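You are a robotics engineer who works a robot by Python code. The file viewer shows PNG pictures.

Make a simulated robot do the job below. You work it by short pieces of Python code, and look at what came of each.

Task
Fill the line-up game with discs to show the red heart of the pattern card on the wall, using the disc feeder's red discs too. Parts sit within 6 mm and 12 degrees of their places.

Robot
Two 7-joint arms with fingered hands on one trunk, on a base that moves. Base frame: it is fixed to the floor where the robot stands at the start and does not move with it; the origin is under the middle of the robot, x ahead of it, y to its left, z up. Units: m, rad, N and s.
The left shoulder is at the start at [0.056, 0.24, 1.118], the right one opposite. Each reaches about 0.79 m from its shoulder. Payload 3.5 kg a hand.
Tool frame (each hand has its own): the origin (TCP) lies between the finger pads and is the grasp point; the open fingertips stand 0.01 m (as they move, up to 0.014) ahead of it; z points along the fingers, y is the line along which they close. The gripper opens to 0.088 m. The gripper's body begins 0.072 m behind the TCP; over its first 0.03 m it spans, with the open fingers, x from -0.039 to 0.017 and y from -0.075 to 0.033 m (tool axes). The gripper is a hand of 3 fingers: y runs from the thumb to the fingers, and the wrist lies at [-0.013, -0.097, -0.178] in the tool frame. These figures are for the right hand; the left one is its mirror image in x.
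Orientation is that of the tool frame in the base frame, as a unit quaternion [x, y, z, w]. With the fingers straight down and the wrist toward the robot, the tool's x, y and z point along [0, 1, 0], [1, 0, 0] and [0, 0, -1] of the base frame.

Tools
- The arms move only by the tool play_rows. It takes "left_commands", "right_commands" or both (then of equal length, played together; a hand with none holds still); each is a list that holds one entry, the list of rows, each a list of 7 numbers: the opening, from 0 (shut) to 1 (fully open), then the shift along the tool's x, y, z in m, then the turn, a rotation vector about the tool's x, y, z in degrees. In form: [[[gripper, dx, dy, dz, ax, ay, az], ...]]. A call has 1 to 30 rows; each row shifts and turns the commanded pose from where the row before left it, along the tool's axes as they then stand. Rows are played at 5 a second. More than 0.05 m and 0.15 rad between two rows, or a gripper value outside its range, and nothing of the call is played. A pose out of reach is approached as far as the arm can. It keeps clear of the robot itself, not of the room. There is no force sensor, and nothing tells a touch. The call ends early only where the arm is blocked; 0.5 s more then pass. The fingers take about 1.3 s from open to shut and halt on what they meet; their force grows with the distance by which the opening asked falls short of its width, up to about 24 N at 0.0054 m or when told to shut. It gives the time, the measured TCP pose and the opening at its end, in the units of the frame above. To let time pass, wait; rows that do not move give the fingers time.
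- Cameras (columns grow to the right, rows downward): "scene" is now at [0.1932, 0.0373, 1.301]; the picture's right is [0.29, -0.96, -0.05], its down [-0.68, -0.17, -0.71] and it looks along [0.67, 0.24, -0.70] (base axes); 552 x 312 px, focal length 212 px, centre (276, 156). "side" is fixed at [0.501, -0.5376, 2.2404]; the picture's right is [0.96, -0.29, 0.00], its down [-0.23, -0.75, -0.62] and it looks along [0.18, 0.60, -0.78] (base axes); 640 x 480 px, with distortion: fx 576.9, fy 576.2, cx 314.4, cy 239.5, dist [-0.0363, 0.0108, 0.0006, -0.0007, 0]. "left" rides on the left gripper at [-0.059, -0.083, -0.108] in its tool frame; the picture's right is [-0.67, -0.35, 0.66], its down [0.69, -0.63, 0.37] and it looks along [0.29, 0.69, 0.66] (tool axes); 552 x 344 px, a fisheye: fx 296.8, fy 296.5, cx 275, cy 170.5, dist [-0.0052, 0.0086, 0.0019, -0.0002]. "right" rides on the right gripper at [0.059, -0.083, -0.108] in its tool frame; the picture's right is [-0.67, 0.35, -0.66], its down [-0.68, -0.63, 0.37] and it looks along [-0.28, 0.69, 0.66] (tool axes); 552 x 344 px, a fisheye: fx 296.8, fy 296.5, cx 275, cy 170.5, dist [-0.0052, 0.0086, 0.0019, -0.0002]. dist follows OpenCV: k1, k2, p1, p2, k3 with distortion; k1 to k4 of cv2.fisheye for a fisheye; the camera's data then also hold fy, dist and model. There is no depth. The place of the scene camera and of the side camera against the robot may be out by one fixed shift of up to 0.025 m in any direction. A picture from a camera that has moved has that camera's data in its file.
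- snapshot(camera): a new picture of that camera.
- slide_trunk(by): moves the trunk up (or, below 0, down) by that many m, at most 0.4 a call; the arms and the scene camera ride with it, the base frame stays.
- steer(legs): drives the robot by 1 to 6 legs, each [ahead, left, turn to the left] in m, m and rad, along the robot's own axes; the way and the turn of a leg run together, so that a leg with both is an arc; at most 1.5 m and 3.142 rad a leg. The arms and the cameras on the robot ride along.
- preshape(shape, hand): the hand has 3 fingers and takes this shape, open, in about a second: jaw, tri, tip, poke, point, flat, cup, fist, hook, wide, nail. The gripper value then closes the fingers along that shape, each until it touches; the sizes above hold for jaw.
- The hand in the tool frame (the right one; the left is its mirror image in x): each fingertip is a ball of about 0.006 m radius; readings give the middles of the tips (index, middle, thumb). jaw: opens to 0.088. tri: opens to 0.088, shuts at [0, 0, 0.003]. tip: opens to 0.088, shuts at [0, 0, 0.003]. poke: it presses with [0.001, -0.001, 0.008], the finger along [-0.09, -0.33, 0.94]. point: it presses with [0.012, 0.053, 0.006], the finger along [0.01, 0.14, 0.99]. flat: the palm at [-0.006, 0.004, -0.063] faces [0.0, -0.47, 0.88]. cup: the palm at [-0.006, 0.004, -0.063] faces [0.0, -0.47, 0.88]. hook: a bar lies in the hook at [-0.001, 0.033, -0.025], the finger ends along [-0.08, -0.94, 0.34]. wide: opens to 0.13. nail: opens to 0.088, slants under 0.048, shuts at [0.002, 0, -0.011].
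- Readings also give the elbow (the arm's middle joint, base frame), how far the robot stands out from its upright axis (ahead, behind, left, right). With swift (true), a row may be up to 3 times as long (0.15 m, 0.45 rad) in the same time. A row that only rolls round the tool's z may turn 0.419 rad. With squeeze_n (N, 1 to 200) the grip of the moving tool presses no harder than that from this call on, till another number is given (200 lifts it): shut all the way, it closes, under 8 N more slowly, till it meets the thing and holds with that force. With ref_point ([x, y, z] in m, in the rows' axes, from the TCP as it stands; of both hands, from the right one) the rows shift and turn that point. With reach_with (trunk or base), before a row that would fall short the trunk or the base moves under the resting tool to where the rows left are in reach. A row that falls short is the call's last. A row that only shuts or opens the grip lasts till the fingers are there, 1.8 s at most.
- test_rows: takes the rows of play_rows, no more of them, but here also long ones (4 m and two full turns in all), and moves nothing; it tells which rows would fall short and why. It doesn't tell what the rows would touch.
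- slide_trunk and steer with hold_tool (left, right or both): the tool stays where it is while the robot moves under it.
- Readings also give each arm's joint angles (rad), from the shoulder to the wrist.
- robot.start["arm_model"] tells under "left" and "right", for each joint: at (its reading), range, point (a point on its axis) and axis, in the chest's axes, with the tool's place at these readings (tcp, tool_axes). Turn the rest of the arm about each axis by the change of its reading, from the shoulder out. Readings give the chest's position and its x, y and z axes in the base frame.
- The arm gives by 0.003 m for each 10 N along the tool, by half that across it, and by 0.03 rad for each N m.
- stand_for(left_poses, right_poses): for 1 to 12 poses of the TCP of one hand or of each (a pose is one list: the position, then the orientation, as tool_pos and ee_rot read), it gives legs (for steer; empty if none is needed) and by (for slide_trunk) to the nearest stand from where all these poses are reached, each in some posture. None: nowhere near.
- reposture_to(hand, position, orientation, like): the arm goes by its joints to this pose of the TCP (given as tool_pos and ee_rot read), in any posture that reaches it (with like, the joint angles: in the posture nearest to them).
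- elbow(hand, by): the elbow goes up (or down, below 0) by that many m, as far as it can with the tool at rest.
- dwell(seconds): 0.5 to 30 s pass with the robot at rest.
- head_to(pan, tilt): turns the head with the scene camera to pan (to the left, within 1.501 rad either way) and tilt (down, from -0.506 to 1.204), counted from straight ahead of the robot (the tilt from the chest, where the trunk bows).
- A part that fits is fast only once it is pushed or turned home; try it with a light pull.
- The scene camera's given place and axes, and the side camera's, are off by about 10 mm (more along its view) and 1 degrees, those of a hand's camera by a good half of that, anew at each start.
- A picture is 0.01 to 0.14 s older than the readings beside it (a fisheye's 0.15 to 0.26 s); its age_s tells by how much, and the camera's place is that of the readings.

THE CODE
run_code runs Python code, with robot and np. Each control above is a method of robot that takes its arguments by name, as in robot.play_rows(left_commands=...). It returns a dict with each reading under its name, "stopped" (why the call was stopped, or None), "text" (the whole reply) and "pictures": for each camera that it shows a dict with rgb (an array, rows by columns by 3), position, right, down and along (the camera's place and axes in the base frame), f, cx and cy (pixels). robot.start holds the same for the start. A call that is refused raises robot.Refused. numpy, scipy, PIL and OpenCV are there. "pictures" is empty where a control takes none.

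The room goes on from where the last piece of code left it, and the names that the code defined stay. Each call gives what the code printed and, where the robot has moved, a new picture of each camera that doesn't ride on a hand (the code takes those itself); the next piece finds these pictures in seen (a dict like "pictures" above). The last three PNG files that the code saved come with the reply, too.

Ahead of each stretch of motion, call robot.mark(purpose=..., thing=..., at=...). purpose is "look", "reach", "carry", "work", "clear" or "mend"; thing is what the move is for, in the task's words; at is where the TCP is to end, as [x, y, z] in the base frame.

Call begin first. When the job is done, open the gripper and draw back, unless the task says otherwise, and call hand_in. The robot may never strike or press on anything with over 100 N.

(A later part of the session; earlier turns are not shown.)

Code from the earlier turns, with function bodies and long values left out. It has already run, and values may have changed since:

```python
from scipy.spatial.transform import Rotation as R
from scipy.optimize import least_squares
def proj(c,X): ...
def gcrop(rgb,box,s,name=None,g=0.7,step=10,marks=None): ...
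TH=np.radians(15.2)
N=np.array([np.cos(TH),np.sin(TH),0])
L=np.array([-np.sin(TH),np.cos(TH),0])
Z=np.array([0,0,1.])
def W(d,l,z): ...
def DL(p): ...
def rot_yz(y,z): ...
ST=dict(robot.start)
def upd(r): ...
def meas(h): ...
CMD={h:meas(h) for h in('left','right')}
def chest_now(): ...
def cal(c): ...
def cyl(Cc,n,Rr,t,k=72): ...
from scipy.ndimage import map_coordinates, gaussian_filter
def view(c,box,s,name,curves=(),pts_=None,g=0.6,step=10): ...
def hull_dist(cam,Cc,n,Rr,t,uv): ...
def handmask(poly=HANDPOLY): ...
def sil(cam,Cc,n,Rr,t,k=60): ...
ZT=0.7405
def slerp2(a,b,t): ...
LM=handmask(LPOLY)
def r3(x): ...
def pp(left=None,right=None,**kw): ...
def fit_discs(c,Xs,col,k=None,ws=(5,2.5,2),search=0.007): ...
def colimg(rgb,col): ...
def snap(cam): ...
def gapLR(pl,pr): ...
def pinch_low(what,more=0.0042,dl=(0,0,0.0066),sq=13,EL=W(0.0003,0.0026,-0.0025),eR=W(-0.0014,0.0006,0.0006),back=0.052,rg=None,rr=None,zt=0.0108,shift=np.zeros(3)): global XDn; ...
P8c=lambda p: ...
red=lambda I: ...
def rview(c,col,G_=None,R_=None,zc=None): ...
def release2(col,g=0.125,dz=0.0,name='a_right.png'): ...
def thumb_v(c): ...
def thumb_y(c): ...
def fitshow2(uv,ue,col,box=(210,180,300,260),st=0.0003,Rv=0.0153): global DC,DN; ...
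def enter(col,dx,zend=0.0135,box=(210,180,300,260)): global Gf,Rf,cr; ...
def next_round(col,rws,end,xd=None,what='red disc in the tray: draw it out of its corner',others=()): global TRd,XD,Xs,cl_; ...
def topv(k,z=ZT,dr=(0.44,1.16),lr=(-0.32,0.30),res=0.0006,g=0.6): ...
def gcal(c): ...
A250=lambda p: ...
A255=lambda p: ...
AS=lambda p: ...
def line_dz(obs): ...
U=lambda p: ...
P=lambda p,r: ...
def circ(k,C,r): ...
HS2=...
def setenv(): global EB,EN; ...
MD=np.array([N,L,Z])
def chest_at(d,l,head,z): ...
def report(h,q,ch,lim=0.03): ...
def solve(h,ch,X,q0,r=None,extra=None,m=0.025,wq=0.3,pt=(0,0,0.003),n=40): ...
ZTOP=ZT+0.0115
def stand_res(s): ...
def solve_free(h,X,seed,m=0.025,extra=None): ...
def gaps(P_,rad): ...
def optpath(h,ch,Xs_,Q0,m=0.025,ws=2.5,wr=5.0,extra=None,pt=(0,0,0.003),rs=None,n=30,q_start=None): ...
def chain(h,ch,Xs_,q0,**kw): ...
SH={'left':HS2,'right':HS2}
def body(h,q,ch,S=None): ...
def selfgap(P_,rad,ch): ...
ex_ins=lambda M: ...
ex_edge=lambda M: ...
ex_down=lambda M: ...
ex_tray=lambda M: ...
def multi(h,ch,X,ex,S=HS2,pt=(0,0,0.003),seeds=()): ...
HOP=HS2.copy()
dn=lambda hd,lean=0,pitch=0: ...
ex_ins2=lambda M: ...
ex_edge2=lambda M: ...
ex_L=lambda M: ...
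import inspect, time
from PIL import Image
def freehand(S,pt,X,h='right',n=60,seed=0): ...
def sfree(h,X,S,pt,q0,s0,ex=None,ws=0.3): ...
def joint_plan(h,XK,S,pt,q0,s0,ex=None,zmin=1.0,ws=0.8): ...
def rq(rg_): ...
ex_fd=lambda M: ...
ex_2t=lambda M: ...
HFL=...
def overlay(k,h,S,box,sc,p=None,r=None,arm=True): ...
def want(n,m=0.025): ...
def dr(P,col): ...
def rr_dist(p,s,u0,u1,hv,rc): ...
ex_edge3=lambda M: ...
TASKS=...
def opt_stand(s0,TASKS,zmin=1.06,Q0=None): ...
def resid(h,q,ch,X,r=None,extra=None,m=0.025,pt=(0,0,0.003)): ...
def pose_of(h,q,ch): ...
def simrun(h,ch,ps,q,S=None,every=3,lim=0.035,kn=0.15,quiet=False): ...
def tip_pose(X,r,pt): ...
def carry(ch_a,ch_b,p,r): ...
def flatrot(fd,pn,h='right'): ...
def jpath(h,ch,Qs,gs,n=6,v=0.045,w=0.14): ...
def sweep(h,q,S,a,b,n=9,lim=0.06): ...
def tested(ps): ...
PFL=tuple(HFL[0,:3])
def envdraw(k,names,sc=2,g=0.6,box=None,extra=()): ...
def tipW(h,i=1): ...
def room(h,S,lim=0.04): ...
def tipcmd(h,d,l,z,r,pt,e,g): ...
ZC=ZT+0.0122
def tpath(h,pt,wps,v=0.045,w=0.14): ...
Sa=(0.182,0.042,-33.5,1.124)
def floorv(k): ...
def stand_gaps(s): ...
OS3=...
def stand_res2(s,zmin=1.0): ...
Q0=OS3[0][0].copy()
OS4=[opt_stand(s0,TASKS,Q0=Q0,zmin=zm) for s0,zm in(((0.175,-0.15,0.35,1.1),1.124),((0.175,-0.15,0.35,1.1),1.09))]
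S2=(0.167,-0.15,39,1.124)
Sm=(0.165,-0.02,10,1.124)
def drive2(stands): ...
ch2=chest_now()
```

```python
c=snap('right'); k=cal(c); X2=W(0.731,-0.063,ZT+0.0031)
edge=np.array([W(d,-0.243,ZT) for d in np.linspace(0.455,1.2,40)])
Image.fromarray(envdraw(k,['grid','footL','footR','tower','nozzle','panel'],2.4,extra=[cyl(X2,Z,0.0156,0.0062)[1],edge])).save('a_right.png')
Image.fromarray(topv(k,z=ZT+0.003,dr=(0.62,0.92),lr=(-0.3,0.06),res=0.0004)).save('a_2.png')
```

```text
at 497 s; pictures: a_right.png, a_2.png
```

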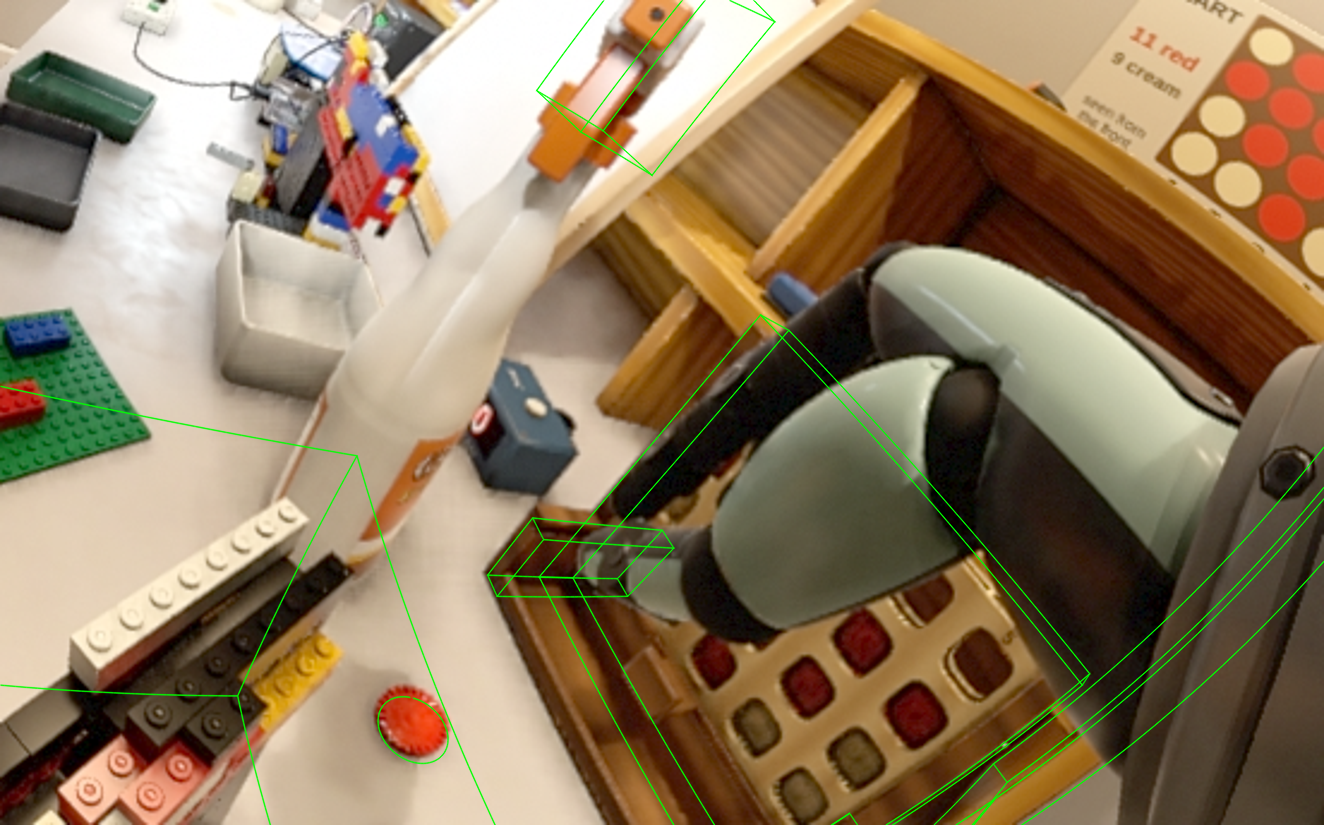

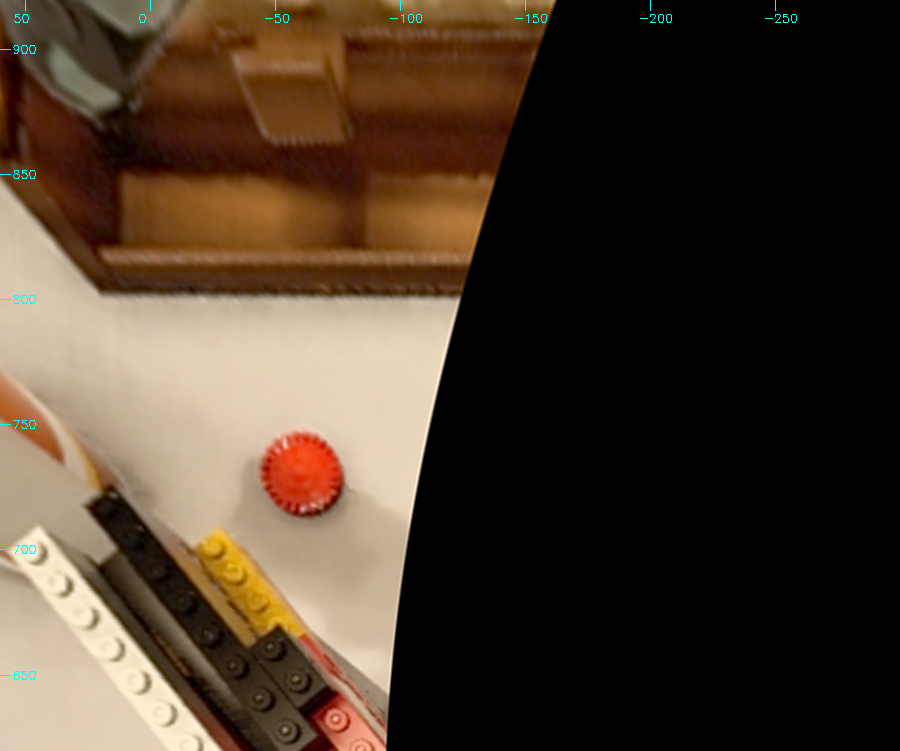

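```python
t0=time.time(); X2=W(0.731,-0.061,ZTOP)
def HG(g):
    a=(g-0.02)/(0.41-0.02); return HS2+a*(HOP-HS2)
for nm,S_,pt,ex in(('tip',HG(0.1),(0,0.0095,0.003),lambda M:np.r_[max(0,M[2,2]+0.6)/0.05,max(0,M[2,1]+0.25)/0.05]),('shut',HS2,(0,0,0.003),lambda M:np.r_[max(0,M[2,2]+0.6)/0.05,M[2,1]/0.1]),('flat',HFL,PFL,None)):
    SH['right']=S_; seen_=[]
    for q7 in(-0.5,0.3,1.0,1.7,2.4):
        for q5 in(1.0,2.0):
            q,c_=solve('right',ch2,X2,[0.4,1.1,-0.4,1.7,q5,-1.1,q7],None,ex,pt=pt,wq=0.3)
            if all(np.linalg.norm(q-u)>0.5 for u in seen_) and c_<25: seen_.append(q); print(nm,round(c_,1),report('right',q,ch2,0.025))
print(time.time()-t0)
```

```text
tip 0.0 q [ 0.59  1.06 -0.59  1.7   1.71 -1.31 -0.77] z [ 0.34 -0.05 -0.94] y [-0.58  0.78 -0.25] {'tower': (24, 6), 'bot0': (18, 5)}
tip 0.0 q [ 0.45  1.02 -0.41  1.65  1.64 -1.21  0.67] z [-0.47  0.1  -0.88] y [ 0.63  0.74 -0.25] {'tower': (24, 15)}
tip 0.0 q [ 0.23  0.99 -0.29  1.78  1.36 -0.93  1.21] z [-0.44  0.51 -0.74] y [ 0.89  0.36 -0.27] {'tower': (24, 15)}
tip 0.0 q [ 0.37  1.08 -0.47  1.86  1.21 -1.13  1.63] z [-0.39  0.39 -0.83] y [ 0.92  0.21 -0.33] {'tower': (24, 13)}
tip 0.0 q [ 0.42  1.12 -0.53  1.85  1.3  -1.19  2.14] z [-0.38  0.59 -0.71] y [ 0.82 -0.14 -0.55] {'table': (19, 3)}
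shut 0.0 q [ 0.37  0.96 -0.33  1.71  1.72 -1.15 -0.91] z [ 0.28  0.16 -0.95] y [-0.49  0.87 -0.  ] {'tower': (24, 15), 'bot0': (22, 5)}
shut 0.4 q [ 0.32  0.86 -0.19  1.52  1.85 -1.12  0.3 ] z [-0.52  0.35 -0.78] y [ 0.63  0.78 -0.07] {'grid': (24, 13), 'lip': (24, 5), 'tab': (23, 6), 'tower': (23, 15)}
flat 0.0 q [ 0.33  1.21 -0.44  1.94  1.28 -1.17 -0.58] z [ 0.6  -0.15 -0.79] y [-0.36  0.83 -0.42] {'table': (22, 4), 'tower': (24, 12)}
flat 0.0 q [ 0.32  1.19 -0.42  1.64  1.98 -1.13 -0.5 ] z [-0.11 -0.07 -0.99] y [-0.08  1.   -0.06] {'table': (24, 4)}
flat 0.0 q [ 0.29  1.21 -0.42  1.73  2.02 -1.16  0.29] z [-0.56  0.01 -0.83] y [ 0.4   0.88 -0.26] {'tower': (23, 8)}
flat 0.0 q [ 0.38  1.17 -0.4   1.79  1.96 -1.39  0.93] z [-0.71  0.04 -0.71] y [ 0.56  0.65 -0.51] {'tower': (24, 9)}
flat 0.0 q [ 0.42  1.16 -0.43  1.84  1.9  -1.27  1.9 ] z [-0.68  0.59 -0.43] y [ 0.58  0.07 -0.81] {'tower': (24, 11)}
flat 0.0 q [ 0.36  1.12 -0.38  1.94  1.59 -1.11  2.64] z [-0.26  0.91 -0.31] y [ 0.36 -0.21 -0.91] {'tower': (24, 11)}
flat 0.0 q [ 0.4   1.14 -0.39  1.75  2.   -1.12  2.39] z [-0.34  0.92 -0.18] y [ 0.17 -0.12 -0.98] {'grid': (24, 15)}
1.9582328796386719
at 497 s; pictures: none, as the robot has not moved
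```

```python
t0=time.time(); SH['right']=HS2; PS=(0,0,0.003)
def yrot(hd,lean):
    "tool y level, heading hd from N toward L; the fingers lean by 'lean' toward the tool's x side"
    a=np.radians(hd); y=np.cos(a)*N+np.sin(a)*L; x=-np.sin(a)*N+np.cos(a)*L; b=np.radians(lean); return rot_yz(y,np.sin(b)*x-np.cos(b)*Z)
rA=yrot(51,39); print((MD@rA.as_matrix()).round(2))
for l,d in((-0.061,0.731),(-0.1,0.737),(-0.14,0.742),(-0.18,0.745),(-0.22,0.745)):
    o=[]
    for hd in(60,50,40,30,20,10,0):
        row=[]
        for ln in(30,40,48):
            r_=yrot(hd,ln); P_=(W(d,l,ZTOP)+r_.apply(HS2[:,:3]-PS))@MD.T; G=gaps(P_,HS2[:,3]); G[:,EN.index('table')]=1; G[:3]+=0.01; row.append(int(G.min()*1000))
        o.append('%d:%s'%(hd,row))
    print(l,' '.join(o))
```

```text
[[-0.6   0.63 -0.49]
 [ 0.49  0.78  0.4 ]
 [ 0.63  0.   -0.78]]
-0.061 60:[13, 6, -3] 50:[3, 15, 12] 40:[-1, 3, 10] 30:[-2, -4, -3] 20:[-2, -5, -10] 10:[-19, -6, -10] 0:[-30, -23, -16]
-0.1 60:[22, 7, -2] 50:[14, 20, 7] 40:[2, 19, 10] 30:[-2, 5, 18] 20:[-2, -4, 4] 10:[-2, -5, -6] 0:[-3, -5, -10]
-0.14 60:[21, 7, -3] 50:[23, 9, 0] 40:[18, 9, 0] 30:[15, 10, 5] 20:[8, 13, 12] 10:[0, 13, 19] 0:[-2, 1, 14]
-0.18 60:[4, -1, -4] 50:[4, 0, -2] 40:[6, 4, 4] 30:[12, 12, 11] 20:[19, 19, 19] 10:[23, 23, 24] 0:[16, 28, 30]
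-0.22 60:[21, 21, 20] 50:[28, 28, 28] 40:[32, 32, 33] 30:[35, 37, 39] 20:[40, 43, 46] 10:[45, 49, 52] 0:[50, 55, 58]
at 497 s; pictures: none, as the robot has not moved
```

```python
t0=time.time(); KP=[(0.731,-0.061),(0.733,-0.1),(0.735,-0.14),(0.735,-0.18),(0.735,-0.228)]; XK=[W(d,l,ZTOP) for d,l in KP]
IDXD=np.array([0,-0.5,0.87]); PI=(0,0.0075,0.003)
ex_idx=lambda M:np.r_[max(0,(M@IDXD)[2]+0.6)/0.05,max(0,M[2,1]+0.05)/0.05]
def plan(h,ch,XK,S,pt,q0,ex=None,ws=0.8,m=0.025,qe=None):
    SH[h]=S; n=len(XK); Q0=np.array(q0,float) if np.ndim(q0)==2 else np.array([q0]*n,float)
    f=lambda x:np.concatenate([resid(h,q,ch,X,None,ex,m,pt) for q,X in zip(x.reshape(n,7),XK)]+[ws*np.diff(x.reshape(n,7),axis=0).ravel(),0.1*(x-Q0.ravel())]+([ws*0.7*(x[-7:]-qe)] if qe is not None else []))
    so=least_squares(f,Q0.ravel(),max_nfev=50); Q=so.x.reshape(n,7); print('cost',round(so.cost,1))
    for X,q in zip(XK,Q): print(' ',DL(X).round(3),report(h,q,ch,m))
    return Q
qE=OS4[0][0][1]
PA=[plan('right',ch2,XK,HG(0.06),PI,q0,ex_idx,qe=qE) for q0 in([0.45,1.02,-0.41,1.65,1.64,-1.21,0.67],[0.37,1.08,-0.47,1.86,1.21,-1.13,1.63])]
PA.append(plan('right',ch2,XK,HFL,PFL,[0.42,1.16,-0.43,1.84,1.9,-1.27,1.9],ex_fd,qe=qE)); print(time.time()-t0)
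```

```text
cost 0.3
  [ 0.731 -0.061  0.752] q [ 0.32  0.95 -0.28  1.7   1.52 -1.15  0.89] z [-0.48  0.29 -0.83] y [ 0.78  0.58 -0.24] {'tower': (24, 15)}
  [ 0.733 -0.1    0.752] q [ 0.23  1.02 -0.23  1.76  1.52 -1.15  0.91] z [-0.46  0.26 -0.85] y [ 0.8   0.54 -0.26] {}
  [ 0.735 -0.14   0.752] q [ 0.13  1.08 -0.17  1.81  1.5  -1.16  0.96] z [-0.43  0.24 -0.87] y [ 0.83  0.49 -0.28] {'footR': (22, 5)}
  [ 0.735 -0.18   0.752] q [ 0.01  1.14 -0.1   1.86  1.46 -1.16  1.03] z [-0.41  0.21 -0.89] y [ 0.86  0.41 -0.3 ] {'footR': (19, 5)}
  [ 0.735 -0.228  0.752] q [-0.13  1.2  -0.01  1.89  1.46 -1.16  1.14] z [-0.41  0.21 -0.89] y [ 0.9   0.26 -0.35] {}
cost 0.3
  [ 0.731 -0.061  0.752] q [ 0.33  0.93 -0.31  1.83  1.23 -1.32  1.46] z [-0.39  0.32 -0.86] y [ 0.91  0.29 -0.3 ] {'tower': (24, 15)}
  [ 0.733 -0.1    0.752] q [ 0.23  1.   -0.25  1.88  1.26 -1.3   1.47] z [-0.38  0.31 -0.87] y [ 0.92  0.24 -0.31] {}
  [ 0.735 -0.14   0.752] q [ 0.13  1.07 -0.19  1.91  1.29 -1.3   1.48] z [-0.37  0.3  -0.88] y [ 0.92  0.19 -0.33] {'footR': (23, 5)}
  [ 0.735 -0.18   0.752] q [ 0.03  1.13 -0.12  1.94  1.31 -1.29  1.49] z [-0.37  0.27 -0.89] y [ 0.93  0.13 -0.35] {'footR': (21, 4)}
  [ 0.735 -0.228  0.752] q [-0.1   1.2  -0.05  1.95  1.35 -1.29  1.5 ] z [-0.37  0.23 -0.9 ] y [ 0.93  0.06 -0.37] {}
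cost 0.1
  [ 0.731 -0.061  0.752] q [ 0.2   0.97 -0.13  1.74  2.06 -1.19  2.  ] z [-0.45  0.89 -0.03] y [ 0.29  0.11 -0.95] {}
  [ 0.733 -0.1    0.752] q [ 0.09  1.02 -0.05  1.76  2.12 -1.19  1.99] z [-0.4   0.91 -0.03] y [ 0.27  0.09 -0.96] {}
  [ 0.735 -0.14   0.752] q [-0.02  1.06  0.03  1.78  2.18 -1.18  1.98] z [-0.35  0.94 -0.04] y [ 0.25  0.05 -0.97] {}
  [ 0.735 -0.18   0.752] q [-0.14  1.1   0.11  1.78  2.24 -1.17  1.97] z [-0.29  0.96 -0.05] y [ 0.22  0.02 -0.98] {}
  [ 0.735 -0.228  0.752] q [-0.28  1.14  0.21  1.78  2.3  -1.17  1.97] z [-0.22  0.97 -0.08] y [ 0.18 -0.04 -0.98] {}
10.952614545822144
at 497 s; pictures: none, as the robot has not moved
```

```python
rD2=pose_of('right',PA[1][1],ch2)[1]; r0=CMD['right'][1]; PI=(0,0.0065,0.003)
w=[(W(0.725,-0.095,0.86),slerp2(r0,rD2,0.55),0.03),(W(0.731,-0.068,0.80),slerp2(r0,rD2,0.95),0.02),(W(0.731,-0.061,0.765),rD2,0.02,0.03)]
pr=tpath('right',PI,w); pr+=pr[-1:]; Q=simrun('right',ch2,pr,ST['right_joint angles'],HS2,every=1,kn=0.05)
```

```text
0 tcp [ 0.7   -0.103  0.903] q [-0.11  1.29  0.04  2.35  0.83 -0.81  1.22] elbow [ 0.55 -0.52  1.03] 
1 tcp [ 0.709 -0.102  0.891] q [-0.03  1.31 -0.02  2.3   0.93 -0.89  1.3 ] elbow [ 0.56 -0.51  1.04] 
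2 tcp [ 0.716 -0.101  0.877] q [ 0.06  1.32 -0.1   2.25  1.02 -0.97  1.38] elbow [ 0.57 -0.5   1.03] 
3 tcp [ 0.72  -0.099  0.861] q [ 0.14  1.31 -0.18  2.19  1.11 -1.05  1.45] elbow [ 0.58 -0.49  1.03] 
4 tcp [ 0.723 -0.091  0.843] q [ 0.25  1.27 -0.27  2.12  1.19 -1.14  1.52] elbow [ 0.59 -0.47  1.02] 
5 tcp [ 0.725 -0.078  0.822] q [ 0.35  1.2  -0.36  2.03  1.26 -1.23  1.59] elbow [ 0.6  -0.45  1.01] 
6 tcp [ 0.726 -0.069  0.798] q [ 0.41  1.14 -0.42  1.94  1.29 -1.28  1.64] elbow [ 0.61 -0.43  0.99] 
7 tcp [ 0.726 -0.064  0.77 ] q [ 0.42  1.08 -0.46  1.87  1.26 -1.26  1.62] elbow [ 0.6  -0.42  0.97] 
8 tcp [ 0.726 -0.064  0.77 ] q [ 0.42  1.07 -0.46  1.87  1.26 -1.26  1.62] elbow [ 0.6  -0.42  0.97] 
least room {'tower': (34, 9, 5)}
at 497 s; pictures: none, as the robot has not moved
```

```python
def circ3(k,X,r_): a=np.linspace(0,6.29,30); d_=X-k['position']; e1=np.cross(d_,k['down']); e1/=np.linalg.norm(e1); e2=np.cross(d_,e1); e2/=np.linalg.norm(e2); return X+r_*(np.outer(np.cos(a),e1)+np.outer(np.sin(a),e2))
def fit_flat(c,X,col,half=55,sc=5,mask=None,name='a_right.png',extra=(),search=0.005):
    "a disc lying on the table, seen by the right hand's camera"
    global LM
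    k=cal(c); old=LM; LM=handmask() if mask is None else mask
    try: Xs,p_=fit_discs(c,[X],col,k=k,search=search)
    finally: LM=old
    X=Xs[0]; u=proj(k,X)[0].astype(int); box=(max(0,u[0]-half),max(0,u[1]-half),min(552,u[0]+half),min(344,u[1]+half))
    if name: Image.fromarray(np.hstack([gcrop(c['rgb'],box,sc,None,g=0.6,marks=p_[0] if len(p_[0]) else None),view(k,box,sc,None,curves=list(cyl(X,Z,0.0156,0.0062))+list(extra),g=0.6)])).save(name)
    print('disc',DL(X).round(4),len(p_[0])); return X
if tested({'right':pr}):
    robot.mark(purpose='reach',thing='red disc in front of the game',at=[float(a) for a in pr[-1][0]])
    pp(right=pr); room('right',HS2); c=snap('right'); print('tips',[DL(tipW('right',i)).round(4) for i in(0,2)],c['tips'][[0,2]].tolist())
    Xd=fit_flat(c,W(0.731,-0.061,ZT+0.0031),'red')
```

```text
right n 9 t 499.1 dlz [ 0.7249 -0.0604  0.7682] err mm [-1.3  3.1 -1.5] deg [-0.05  0.02 -0.06] open 0.0023 j [ 0.41  1.08 -0.46  1.88  1.25 -1.26  1.63]
q [ 0.41  1.08 -0.46  1.88  1.25 -1.26  1.63] z [-0.38  0.32 -0.87] y [ 0.92  0.24 -0.31] {'tower': (35, 11)} elbow [ 0.604 -0.42   0.974]
tips [array([ 0.7296, -0.056 ,  0.7632]), array([ 0.7179, -0.0613,  0.7681])] [[0.0016, 0.0069, 0.004], [-0.0001, -0.0066, 0.0025]]
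disc [ 0.725  -0.0638  0.7436] 0
at 499 s; pictures: scene, side, a_right.png
```

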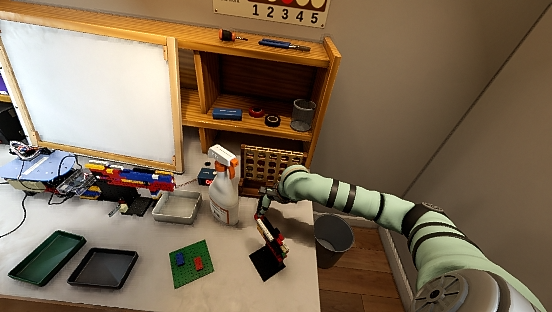

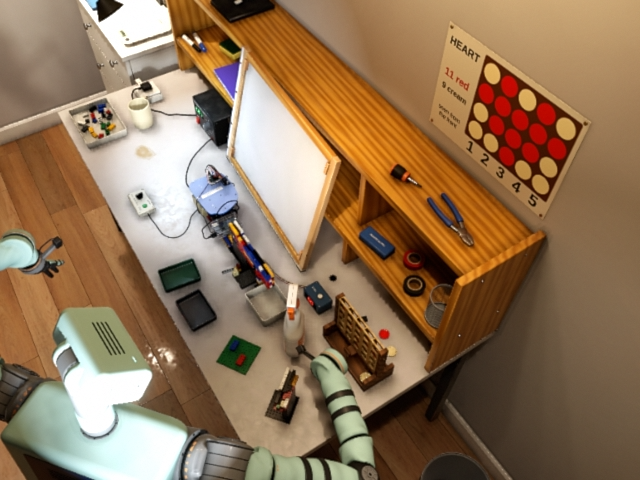

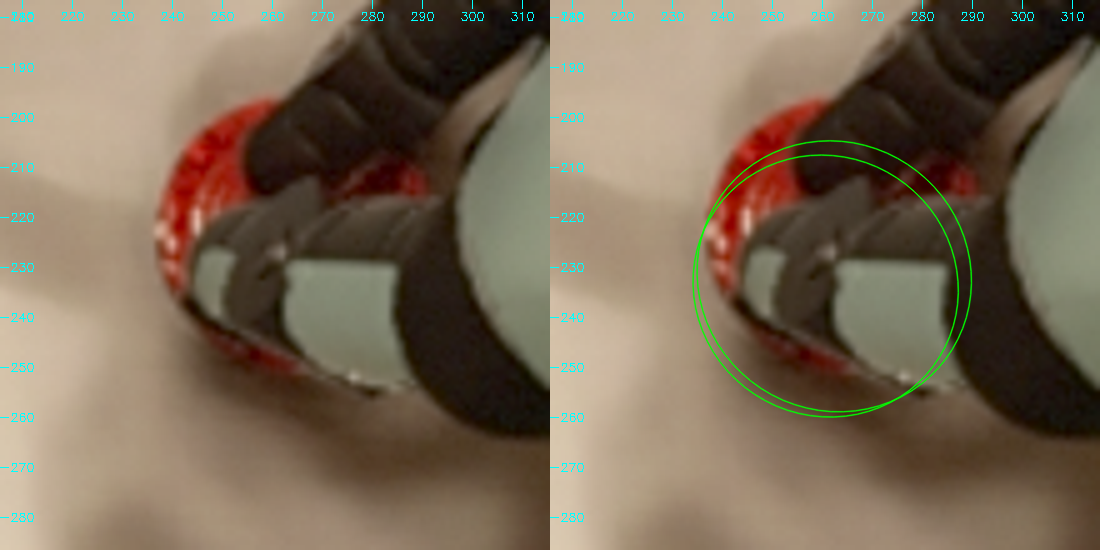

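```python
def rim_pts(c,k,X,col,w=5,thr=0.04):
    img=colimg(c['rgb'],col); rgb=c['rgb'].astype(float); f=lambda I,P:map_coordinates(I,[P[...,1],P[...,0]],order=1,mode='nearest')
    uv,nn=sil(k,X,Z,0.0156,0.0062,72); s=np.arange(-w,w+.01,0.25); P_=uv[:,None]+s[None,:,None]*nn[:,None]; g=f(img,P_-0.8*nn[:,None])-f(img,P_+0.8*nn[:,None]); i=g.argmax(1); e=P_[np.arange(len(uv)),i]
    o=np.stack([f(rgb[...,j],e+2.5*nn) for j in range(3)],1); n_=np.stack([f(rgb[...,j],e-2*nn) for j in range(3)],1)
    ok=(g.max(1)>thr)&(i>0)&(i<len(s)-1)&(o[:,0]>0.3*np.percentile(rgb[...,0],90))&(o[:,0]>1.08*o[:,1])&(n_[:,0]>45)
    return e[ok]
def fit_flat(c,X,col,half=55,sc=5,name='a_right.png',extra=(),uv=None,ws=(6,3,2),k=None):
    "a disc lying flat, seen by a hand's camera"
    k=k or cal(c); X=np.array(X,float)
    for w_ in(ws if uv is None else[0]):
        p_=rim_pts(c,k,X,col,w_) if uv is None else np.array(uv,float)
        if len(p_)>3: so=least_squares(lambda x:hull_dist(k,np.r_[x,X[2]],Z,0.0156,0.0062,p_)/0.5,X[:2],x_scale=0.001,loss='cauchy'); X[:2]=so.x
    u=proj(k,X)[0].astype(int); box=(max(0,u[0]-half),max(0,u[1]-half),min(552,u[0]+half),min(344,u[1]+half))
    if name: Image.fromarray(np.hstack([gcrop(c['rgb'],box,sc,None,g=0.6,marks=p_ if len(p_) else None),view(k,box,sc,None,curves=list(cyl(X,Z,0.0156,0.0062))+list(extra),g=0.6)])).save(name)
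    print('disc',DL(X).round(4),len(p_)); return X
Xd=fit_flat(c,W(0.731,-0.061,ZT+0.0031),'red',extra=[circ3(cal(c),tipW('right',i),0.006) for i in(0,2)])
```

```text
disc [ 0.7301 -0.0616  0.7436] 20
at 499 s; pictures: a_right.png
```

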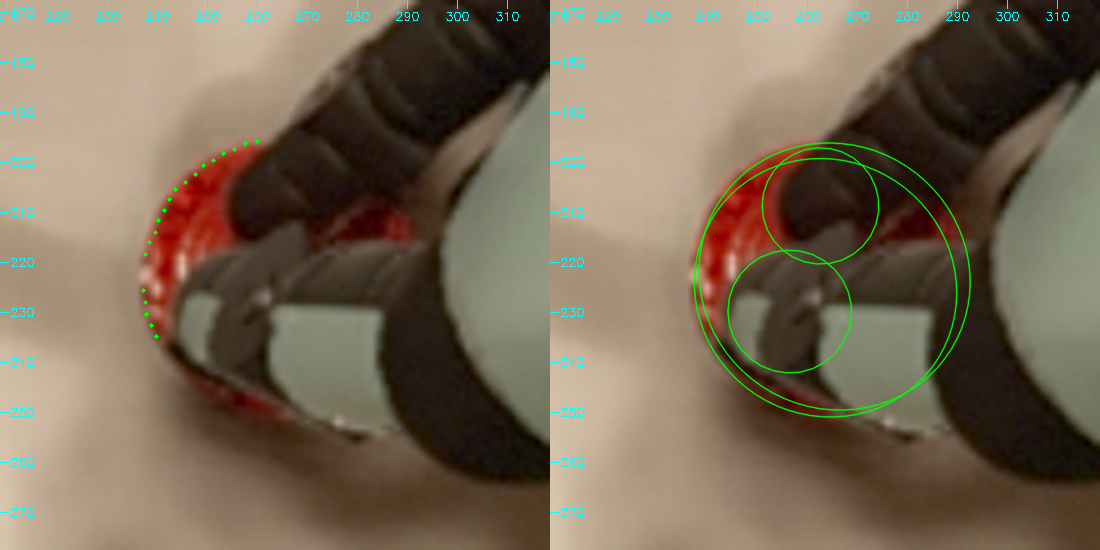

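```python
eR=tipW('right',0)-(CMD['right'][0]+CMD['right'][1].apply(PI)); print(DL(eR)*1000)
zz=ZC-0.002; pr=[tipcmd('right',0.7305,-0.0625,ZC+0.003,rD2,PI,eR,0.02)]+[tipcmd('right',0.7305,-0.0625,zz,rD2,PI,eR,0.02)]*2
robot.mark(purpose='reach',thing='red disc in front of the game',at=[float(a) for a in pr[-1][0]])
pp(right=pr,squeeze_n=10); print('tip',DL(tipW('right',0)),ST['right_fingertips'][0::2])
```

```text
[-1.446   5.0257 -1.8362]
right n 3 t 500.1 dlz [ 0.728  -0.0671  0.7566] err mm [ 0.8  2.9 -0.6] deg [-0.18  0.08  0.  ] open 0.0038 j [ 0.39  1.07 -0.46  1.86  1.23 -1.22  1.59]
tip [ 0.7318 -0.0636  0.7543] [[0.0019, 0.0051, 0.0016], [-0.0001, -0.0066, 0.0025]]
at 500 s; pictures: scene, side
```

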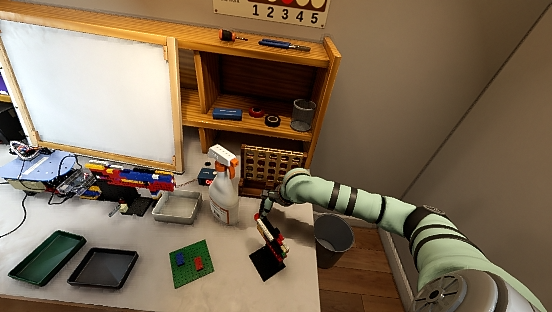

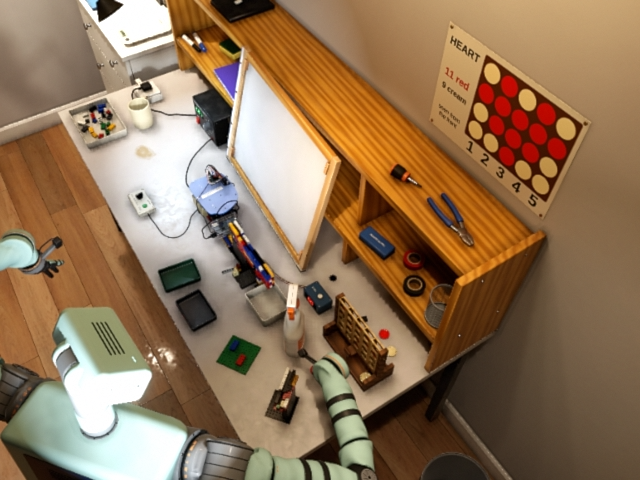

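```python
p0,r0=CMD['right']; D=W(0.002,-0.158,0); fr=[0.06,0.18,0.33,0.48,0.63,0.77,0.89,0.965,1,1,1]; pr=[(p0+a*D,r0,0.02) for a in fr]
Q=simrun('right',ch2,[(p+W(0,0.003,-0.001),a,b) for p,a,b in pr],ST['right_joint angles'],HS2,quiet=True,kn=0.05)
def edge_pts(c,k,d0,d1,l0=-0.242,w=0.008,z=ZT):
    "the table's right edge, as l along d, from the brightness step"
    rgb=c['rgb'].astype(float); I=rgb[...,2]+0.5*rgb[...,1]; ds=np.arange(d0,d1,0.001); s=np.arange(-w,w,0.0001); out=[]
    for d in ds:
        uv=proj(k,np.array([W(d,l0+a,z) for a in s]))
        if uv.min()<1 or uv[:,0].max()>550 or uv[:,1].max()>342: continue
        v=gaussian_filter(map_coordinates(I,[uv[:,1],uv[:,0]],order=1),2); g=v[8:]-v[:-8]; i=g.argmax(); out.append((d,l0+s[i+4],g[i]))
    return np.array(out)
if tested({'right':pr}):
    robot.mark(purpose='carry',thing='red disc to the table edge',at=[float(a) for a in pr[-1][0]])
    pp(right=pr); c=snap('right'); tw=tipW('right',0); print('tip',DL(tw),c['tips'][[0,2]].tolist()); Xd=fit_flat(c,np.r_[tw[:2],ZT+0.0031],'red',half=70,sc=4)
    Image.fromarray(topv(cal(c),z=ZT,dr=(0.66,0.81),lr=(-0.29,-0.16),res=0.0002)).save('a_2.png')
```

```text
least room {'table': (29, 3, 2), 'lip': (33, 5, 3), 'tower': (25, 15, 0), 'footR': (22, 5, 4)}
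right n 11 t 502.6 dlz [ 0.7283 -0.2269  0.7587] err mm [-0.8  1.2  1.5] deg [-0.37  0.2  -0.06] open 0.0024 j [-0.17  1.39 -0.16  1.9   1.43 -0.79  1.17]
tip [ 0.7321 -0.2244  0.7545] [[0.0002, 0.0054, 0.003], [-0.0001, -0.0066, 0.0025]]
disc [ 0.734  -0.2243  0.7436] 19
at 503 s; pictures: scene, side, a_right.png, a_2.png
```

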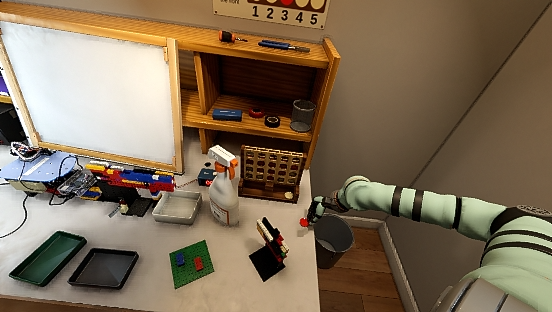

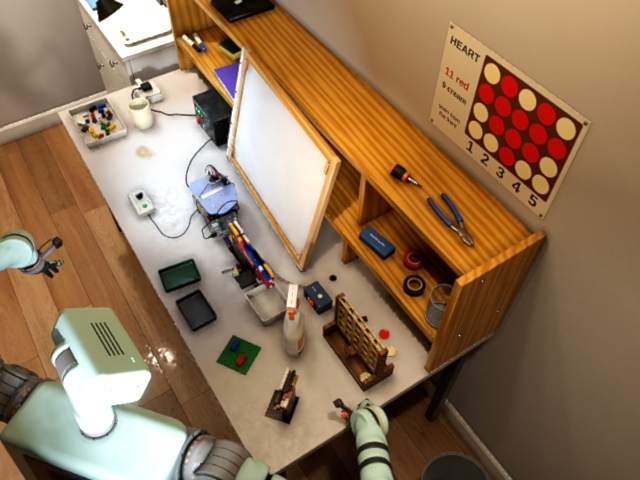

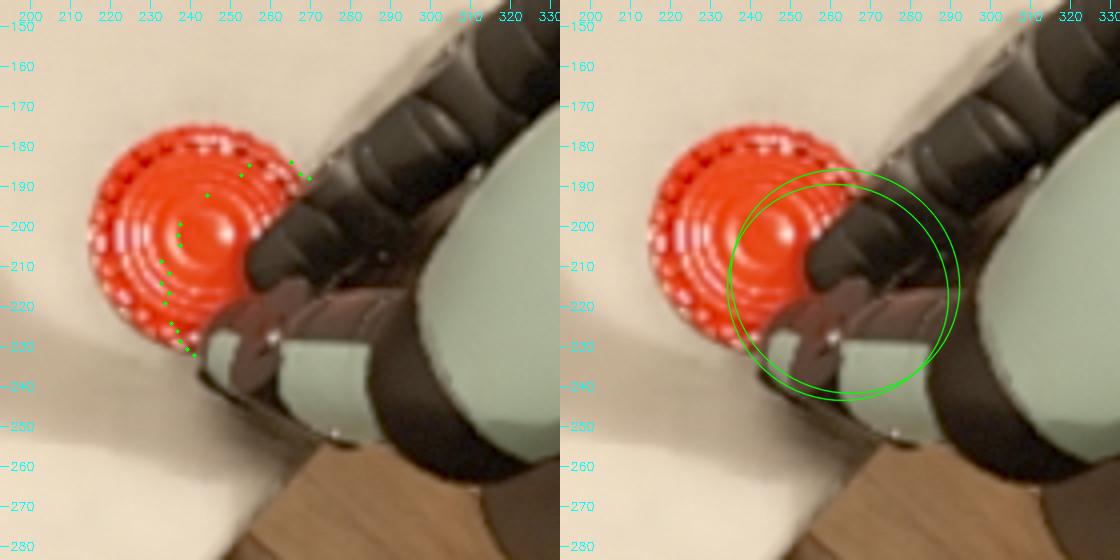

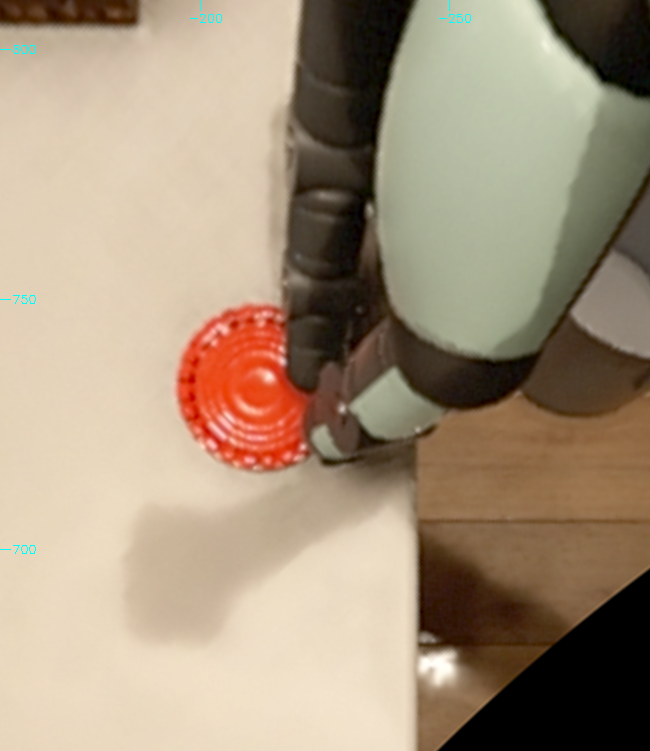

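```python
Xd=fit_flat(c,W(0.732,-0.212,ZT+0.0031),'red',half=45,sc=4); E_=edge_pts(c,cal(c),0.67,0.708); print('edge',np.median(E_[:,1]).round(4),np.polyfit(E_[:,0],E_[:,1],1))
rP2=yrot(3,33)*R.from_rotvec([-0.05,0,0]); PM=(0.0005,0,0.003); print((MD@rP2.as_matrix()).round(2))
eP=W(-0.0008,0.0015,0.0003); dD,lD=DL(Xd)[:2]; ZP=ZT+0.0075; r0=CMD['right'][1]
w=[(W(dD-0.004,-0.219,0.762)-eP,slerp2(r0,rP2,0.2),0.04,0.012),(W(dD,lD+0.022,0.763)-eP,slerp2(r0,rP2,0.9),0.1,0.02),(W(dD,lD+0.0255,ZP)-eP,rP2,0.1,0.012)]
pr=tpath('right',PM,w); Q=simrun('right',ch2,pr,ST['right_joint angles'],HG(0.1),every=1,kn=0.05)
for p,r_,g in pr: print([DL(p+r_.apply(HG(g)[i,:3])).round(4) for i in(0,1)])
```

```text
disc [ 0.7312 -0.2125  0.7436] 44
edge -0.2432 [ 0.0257 -0.2609]
[[-0.04  1.    0.02]
 [ 0.84  0.03  0.55]
 [ 0.54  0.04 -0.84]]
0 tcp [ 0.729 -0.221  0.764] q [-0.24  1.35 -0.1   1.97  1.23 -0.75  1.33] elbow [ 0.54 -0.53  1.05] 
1 tcp [ 0.73  -0.209  0.765] q [-0.27  1.24 -0.05  2.02  0.99 -0.76  1.49] elbow [ 0.52 -0.54  1.02] 
2 tcp [ 0.732 -0.198  0.765] q [-0.28  1.08 -0.01  2.06  0.78 -0.79  1.58] elbow [ 0.49 -0.54  0.98] 
3 tcp [ 0.732 -0.192  0.763] q [-0.29  0.97  0.01  2.08  0.64 -0.8   1.6 ] elbow [ 0.47 -0.53  0.96] 
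4 tcp [ 0.732 -0.191  0.75 ] q [-0.28  0.9  -0.    2.05  0.57 -0.76  1.59] elbow [ 0.46 -0.52  0.94] 
least room {'table': (25, 8, 4), 'tower': (30, 15, 4)}
[array([ 0.7339, -0.2186,  0.7602]), array([ 0.7216, -0.2217,  0.7641])]
[array([ 0.7367, -0.2069,  0.7612]), array([ 0.7219, -0.2096,  0.7641])]
[array([ 0.7398, -0.1954,  0.7621]), array([ 0.7226, -0.1974,  0.7637])]
[array([ 0.7409, -0.1904,  0.7605]), array([ 0.7223, -0.1918,  0.761 ])]
[array([ 0.7409, -0.1887,  0.7478]), array([ 0.7223, -0.1897,  0.7479])]
at 503 s; pictures: a_right.png
```

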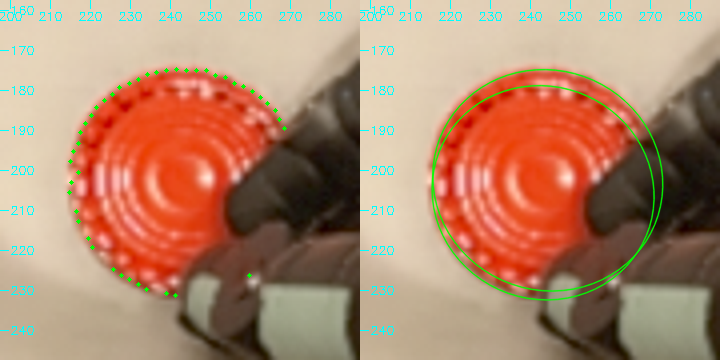

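```python
pl_=pr[-1]; pr2=pr+[(pl_[0]-a*L,rP2,0.1) for a in(0.003,0.011,0.019,0.0235,0.025,0.025,0.025)]
def edge_l(c,k,d0,d1):
    E_=edge_pts(c,k,d0,d1); E_=E_[E_[:,2]>0.6*np.percentile(E_[:,2],80)]; return float(np.median(E_[:,1])),len(E_)
if tested({'right':pr2}):
    robot.mark(purpose='carry',thing='red disc to the table edge',at=[float(a) for a in pr2[-1][0]])
    pp(right=pr2); c=snap('right'); print('tips',[DL(tipW('right',i)).round(4) for i in(0,2)]); Xd=fit_flat(c,W(dD,-0.233,ZT+0.0031),'red',half=55,sc=5); print('edge',edge_l(c,cal(c),0.68,0.712))
    Image.fromarray(topv(cal(c),z=ZT,dr=(0.67,0.79),lr=(-0.29,-0.17),res=0.0002)).save('a_2.png')
```

```text
right n 12 t 505.8 dlz [ 0.7314 -0.2142  0.7511] err mm [-0.5  1.4  1.2] deg [-0.11 -0.1   0.1 ] open 0.009 j [-0.36  0.92  0.05  2.04  0.6  -0.69  1.53]
tips [array([ 0.7422, -0.2118,  0.7497]), array([ 0.7218, -0.2126,  0.7491])]
disc [ 0.7312 -0.233   0.7436] 0
edge (-0.24190000000000003, 15)
at 506 s; pictures: scene, side, a_right.png, a_2.png
```

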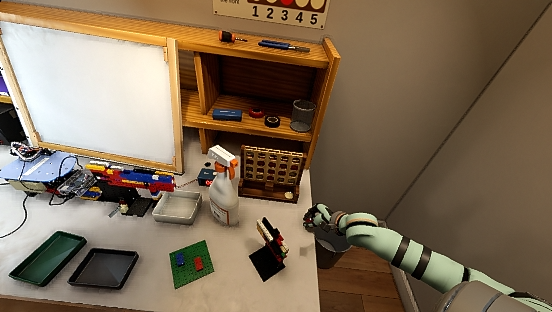

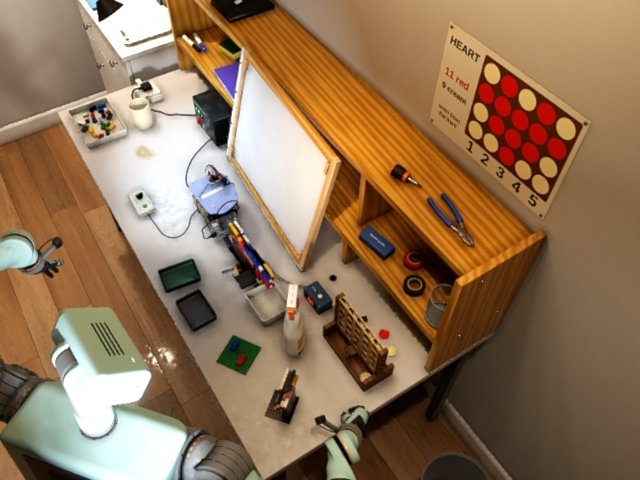

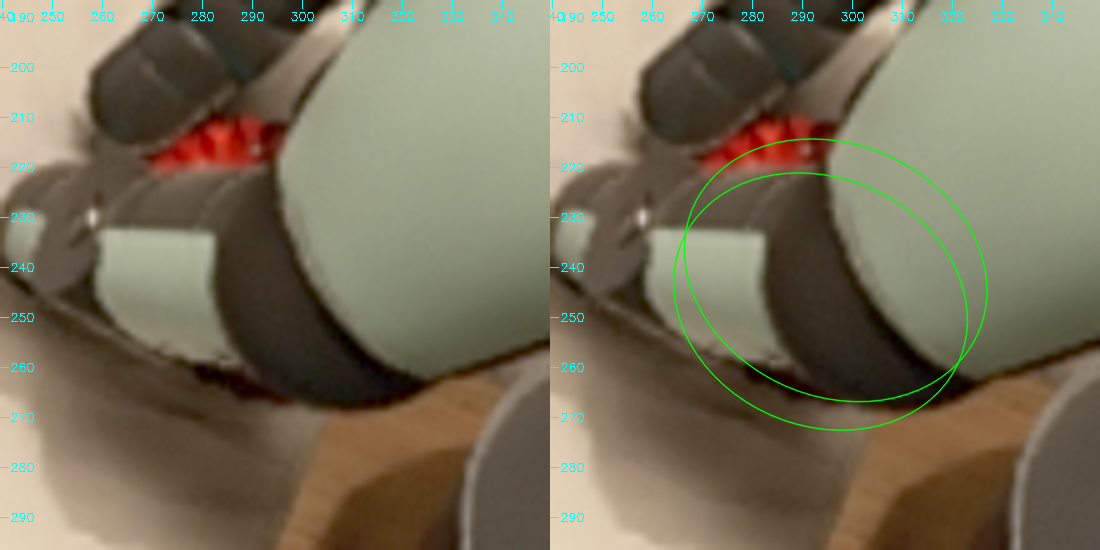

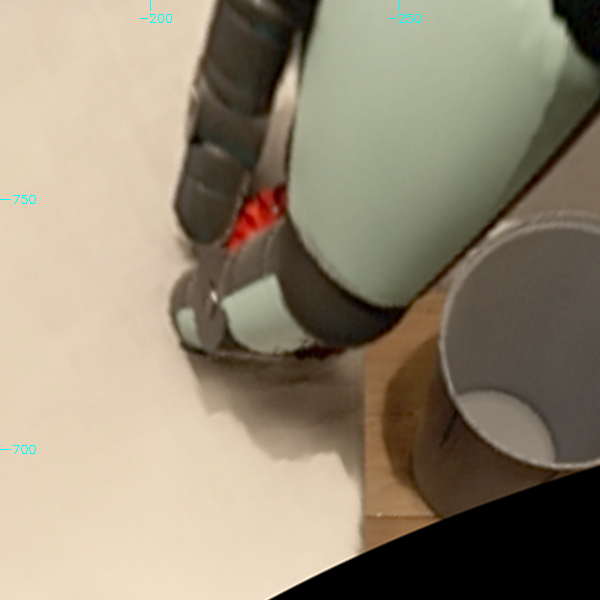

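```python
gcrop(c['rgb'],(255,195,320,280),11,'a_2.png',g=0.4)
Xd=fit_flat(c,W(0.733,-0.232,ZT+0.0031),'red',uv=[(269.8,220),(274,215),(280,211.5),(287,209.8),(293,210.2),(285,264.5),(295,267)],half=45,sc=6); print(edge_pts(c,cal(c),0.68,0.72)[::3].round(4).tolist())
```

```text
disc [ 0.734  -0.2318  0.7436] 7
[[0.684, -0.2417, 93.0389], [0.687, -0.2422, 78.8852], [0.69, -0.242, 92.2276], [0.693, -0.2419, 62.4844], [0.696, -0.239, 67.4866], [0.699, -0.2376, 61.3505], [0.702, -0.2465, 29.7236], [0.705, -0.2462, 27.7556], [0.708, -0.2465, 22.7635], [0.711, -0.2467, 23.4993], [0.714, -0.2477, 18.7488], [0.717, -0.2495, 9.7294]]
at 506 s; pictures: a_2.png, a_right.png
```

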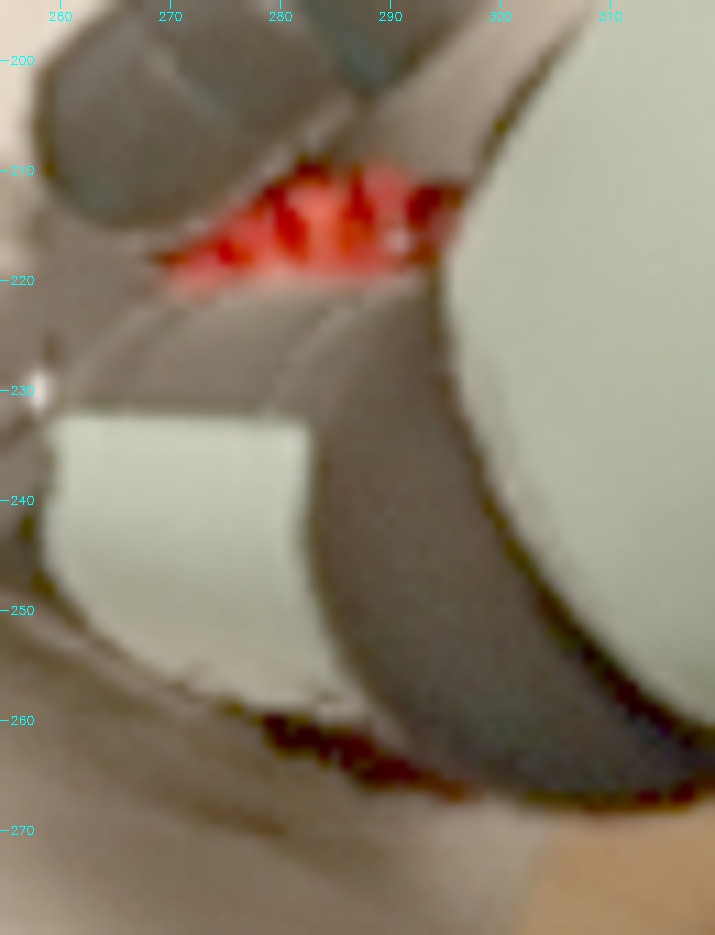

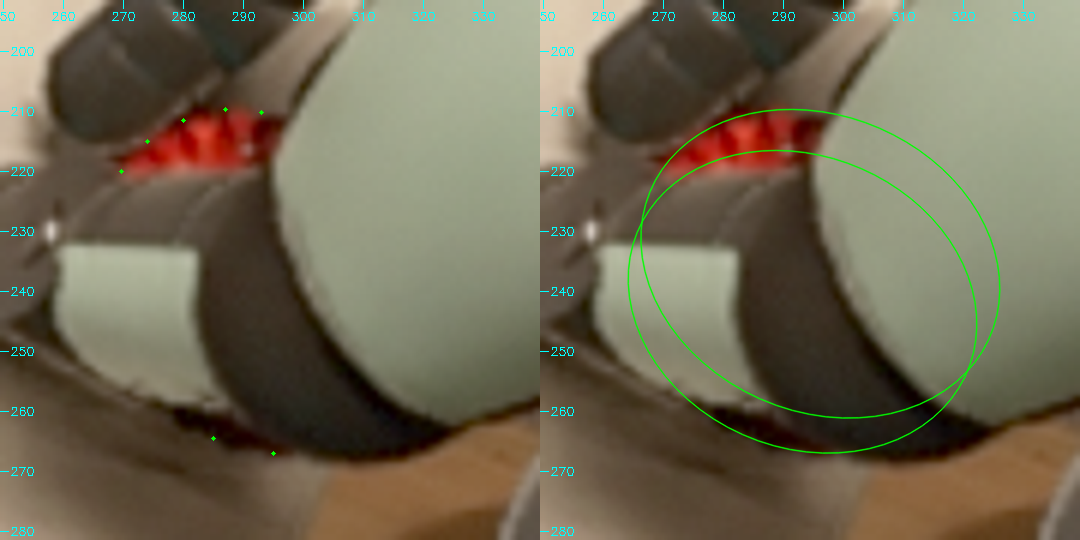

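```python
cP1=c; p0,r0=CMD['right']; pr=[(p0-a*L,r0,0.1) for a in(0.003,0.0055,0.0068,0.0068,0.0068)]
robot.mark(purpose='carry',thing='red disc to the table edge',at=[float(a) for a in pr[-1][0]])
pp(right=pr); c=snap('right'); print('tips',[DL(tipW('right',i)).round(4) for i in(0,2)]); print(edge_pts(c,cal(c),0.68,0.70)[::3].round(4).tolist())
Xg=Xd+c['tp']-cP1['tp']; Xg[2]=Xd[2]; print(DL(Xg)); k=cal(c)
Image.fromarray(np.hstack([gcrop(c['rgb'],(245,195,335,300),6,None,g=0.5),view(k,(245,195,335,300),6,None,curves=list(cyl(Xg,Z,0.0156,0.0062))+[np.array([W(d,-0.2425,ZT) for d in np.linspace(0.68,0.78,20)])[::19]],g=0.5)])).save('a_right.png')
```

```text
right n 5 t 507.0 dlz [ 0.7324 -0.2198  0.7506] err mm [0.4 2.5 0.7] deg [-0.02  0.09  0.3 ] open 0.009 j [-0.38  0.93  0.06  2.04  0.61 -0.66  1.52]
tips [array([ 0.7431, -0.2174,  0.7492]), array([ 0.7193, -0.2176,  0.748 ])]
[[0.682, -0.2421, 98.1364], [0.685, -0.2421, 103.4217], [0.688, -0.242, 97.8809], [0.691, -0.242, 89.6377], [0.694, -0.2421, 88.4239], [0.697, -0.2421, 89.5538]]
[ 0.735  -0.2374  0.7436]
at 507 s; pictures: scene, side, a_right.png
```

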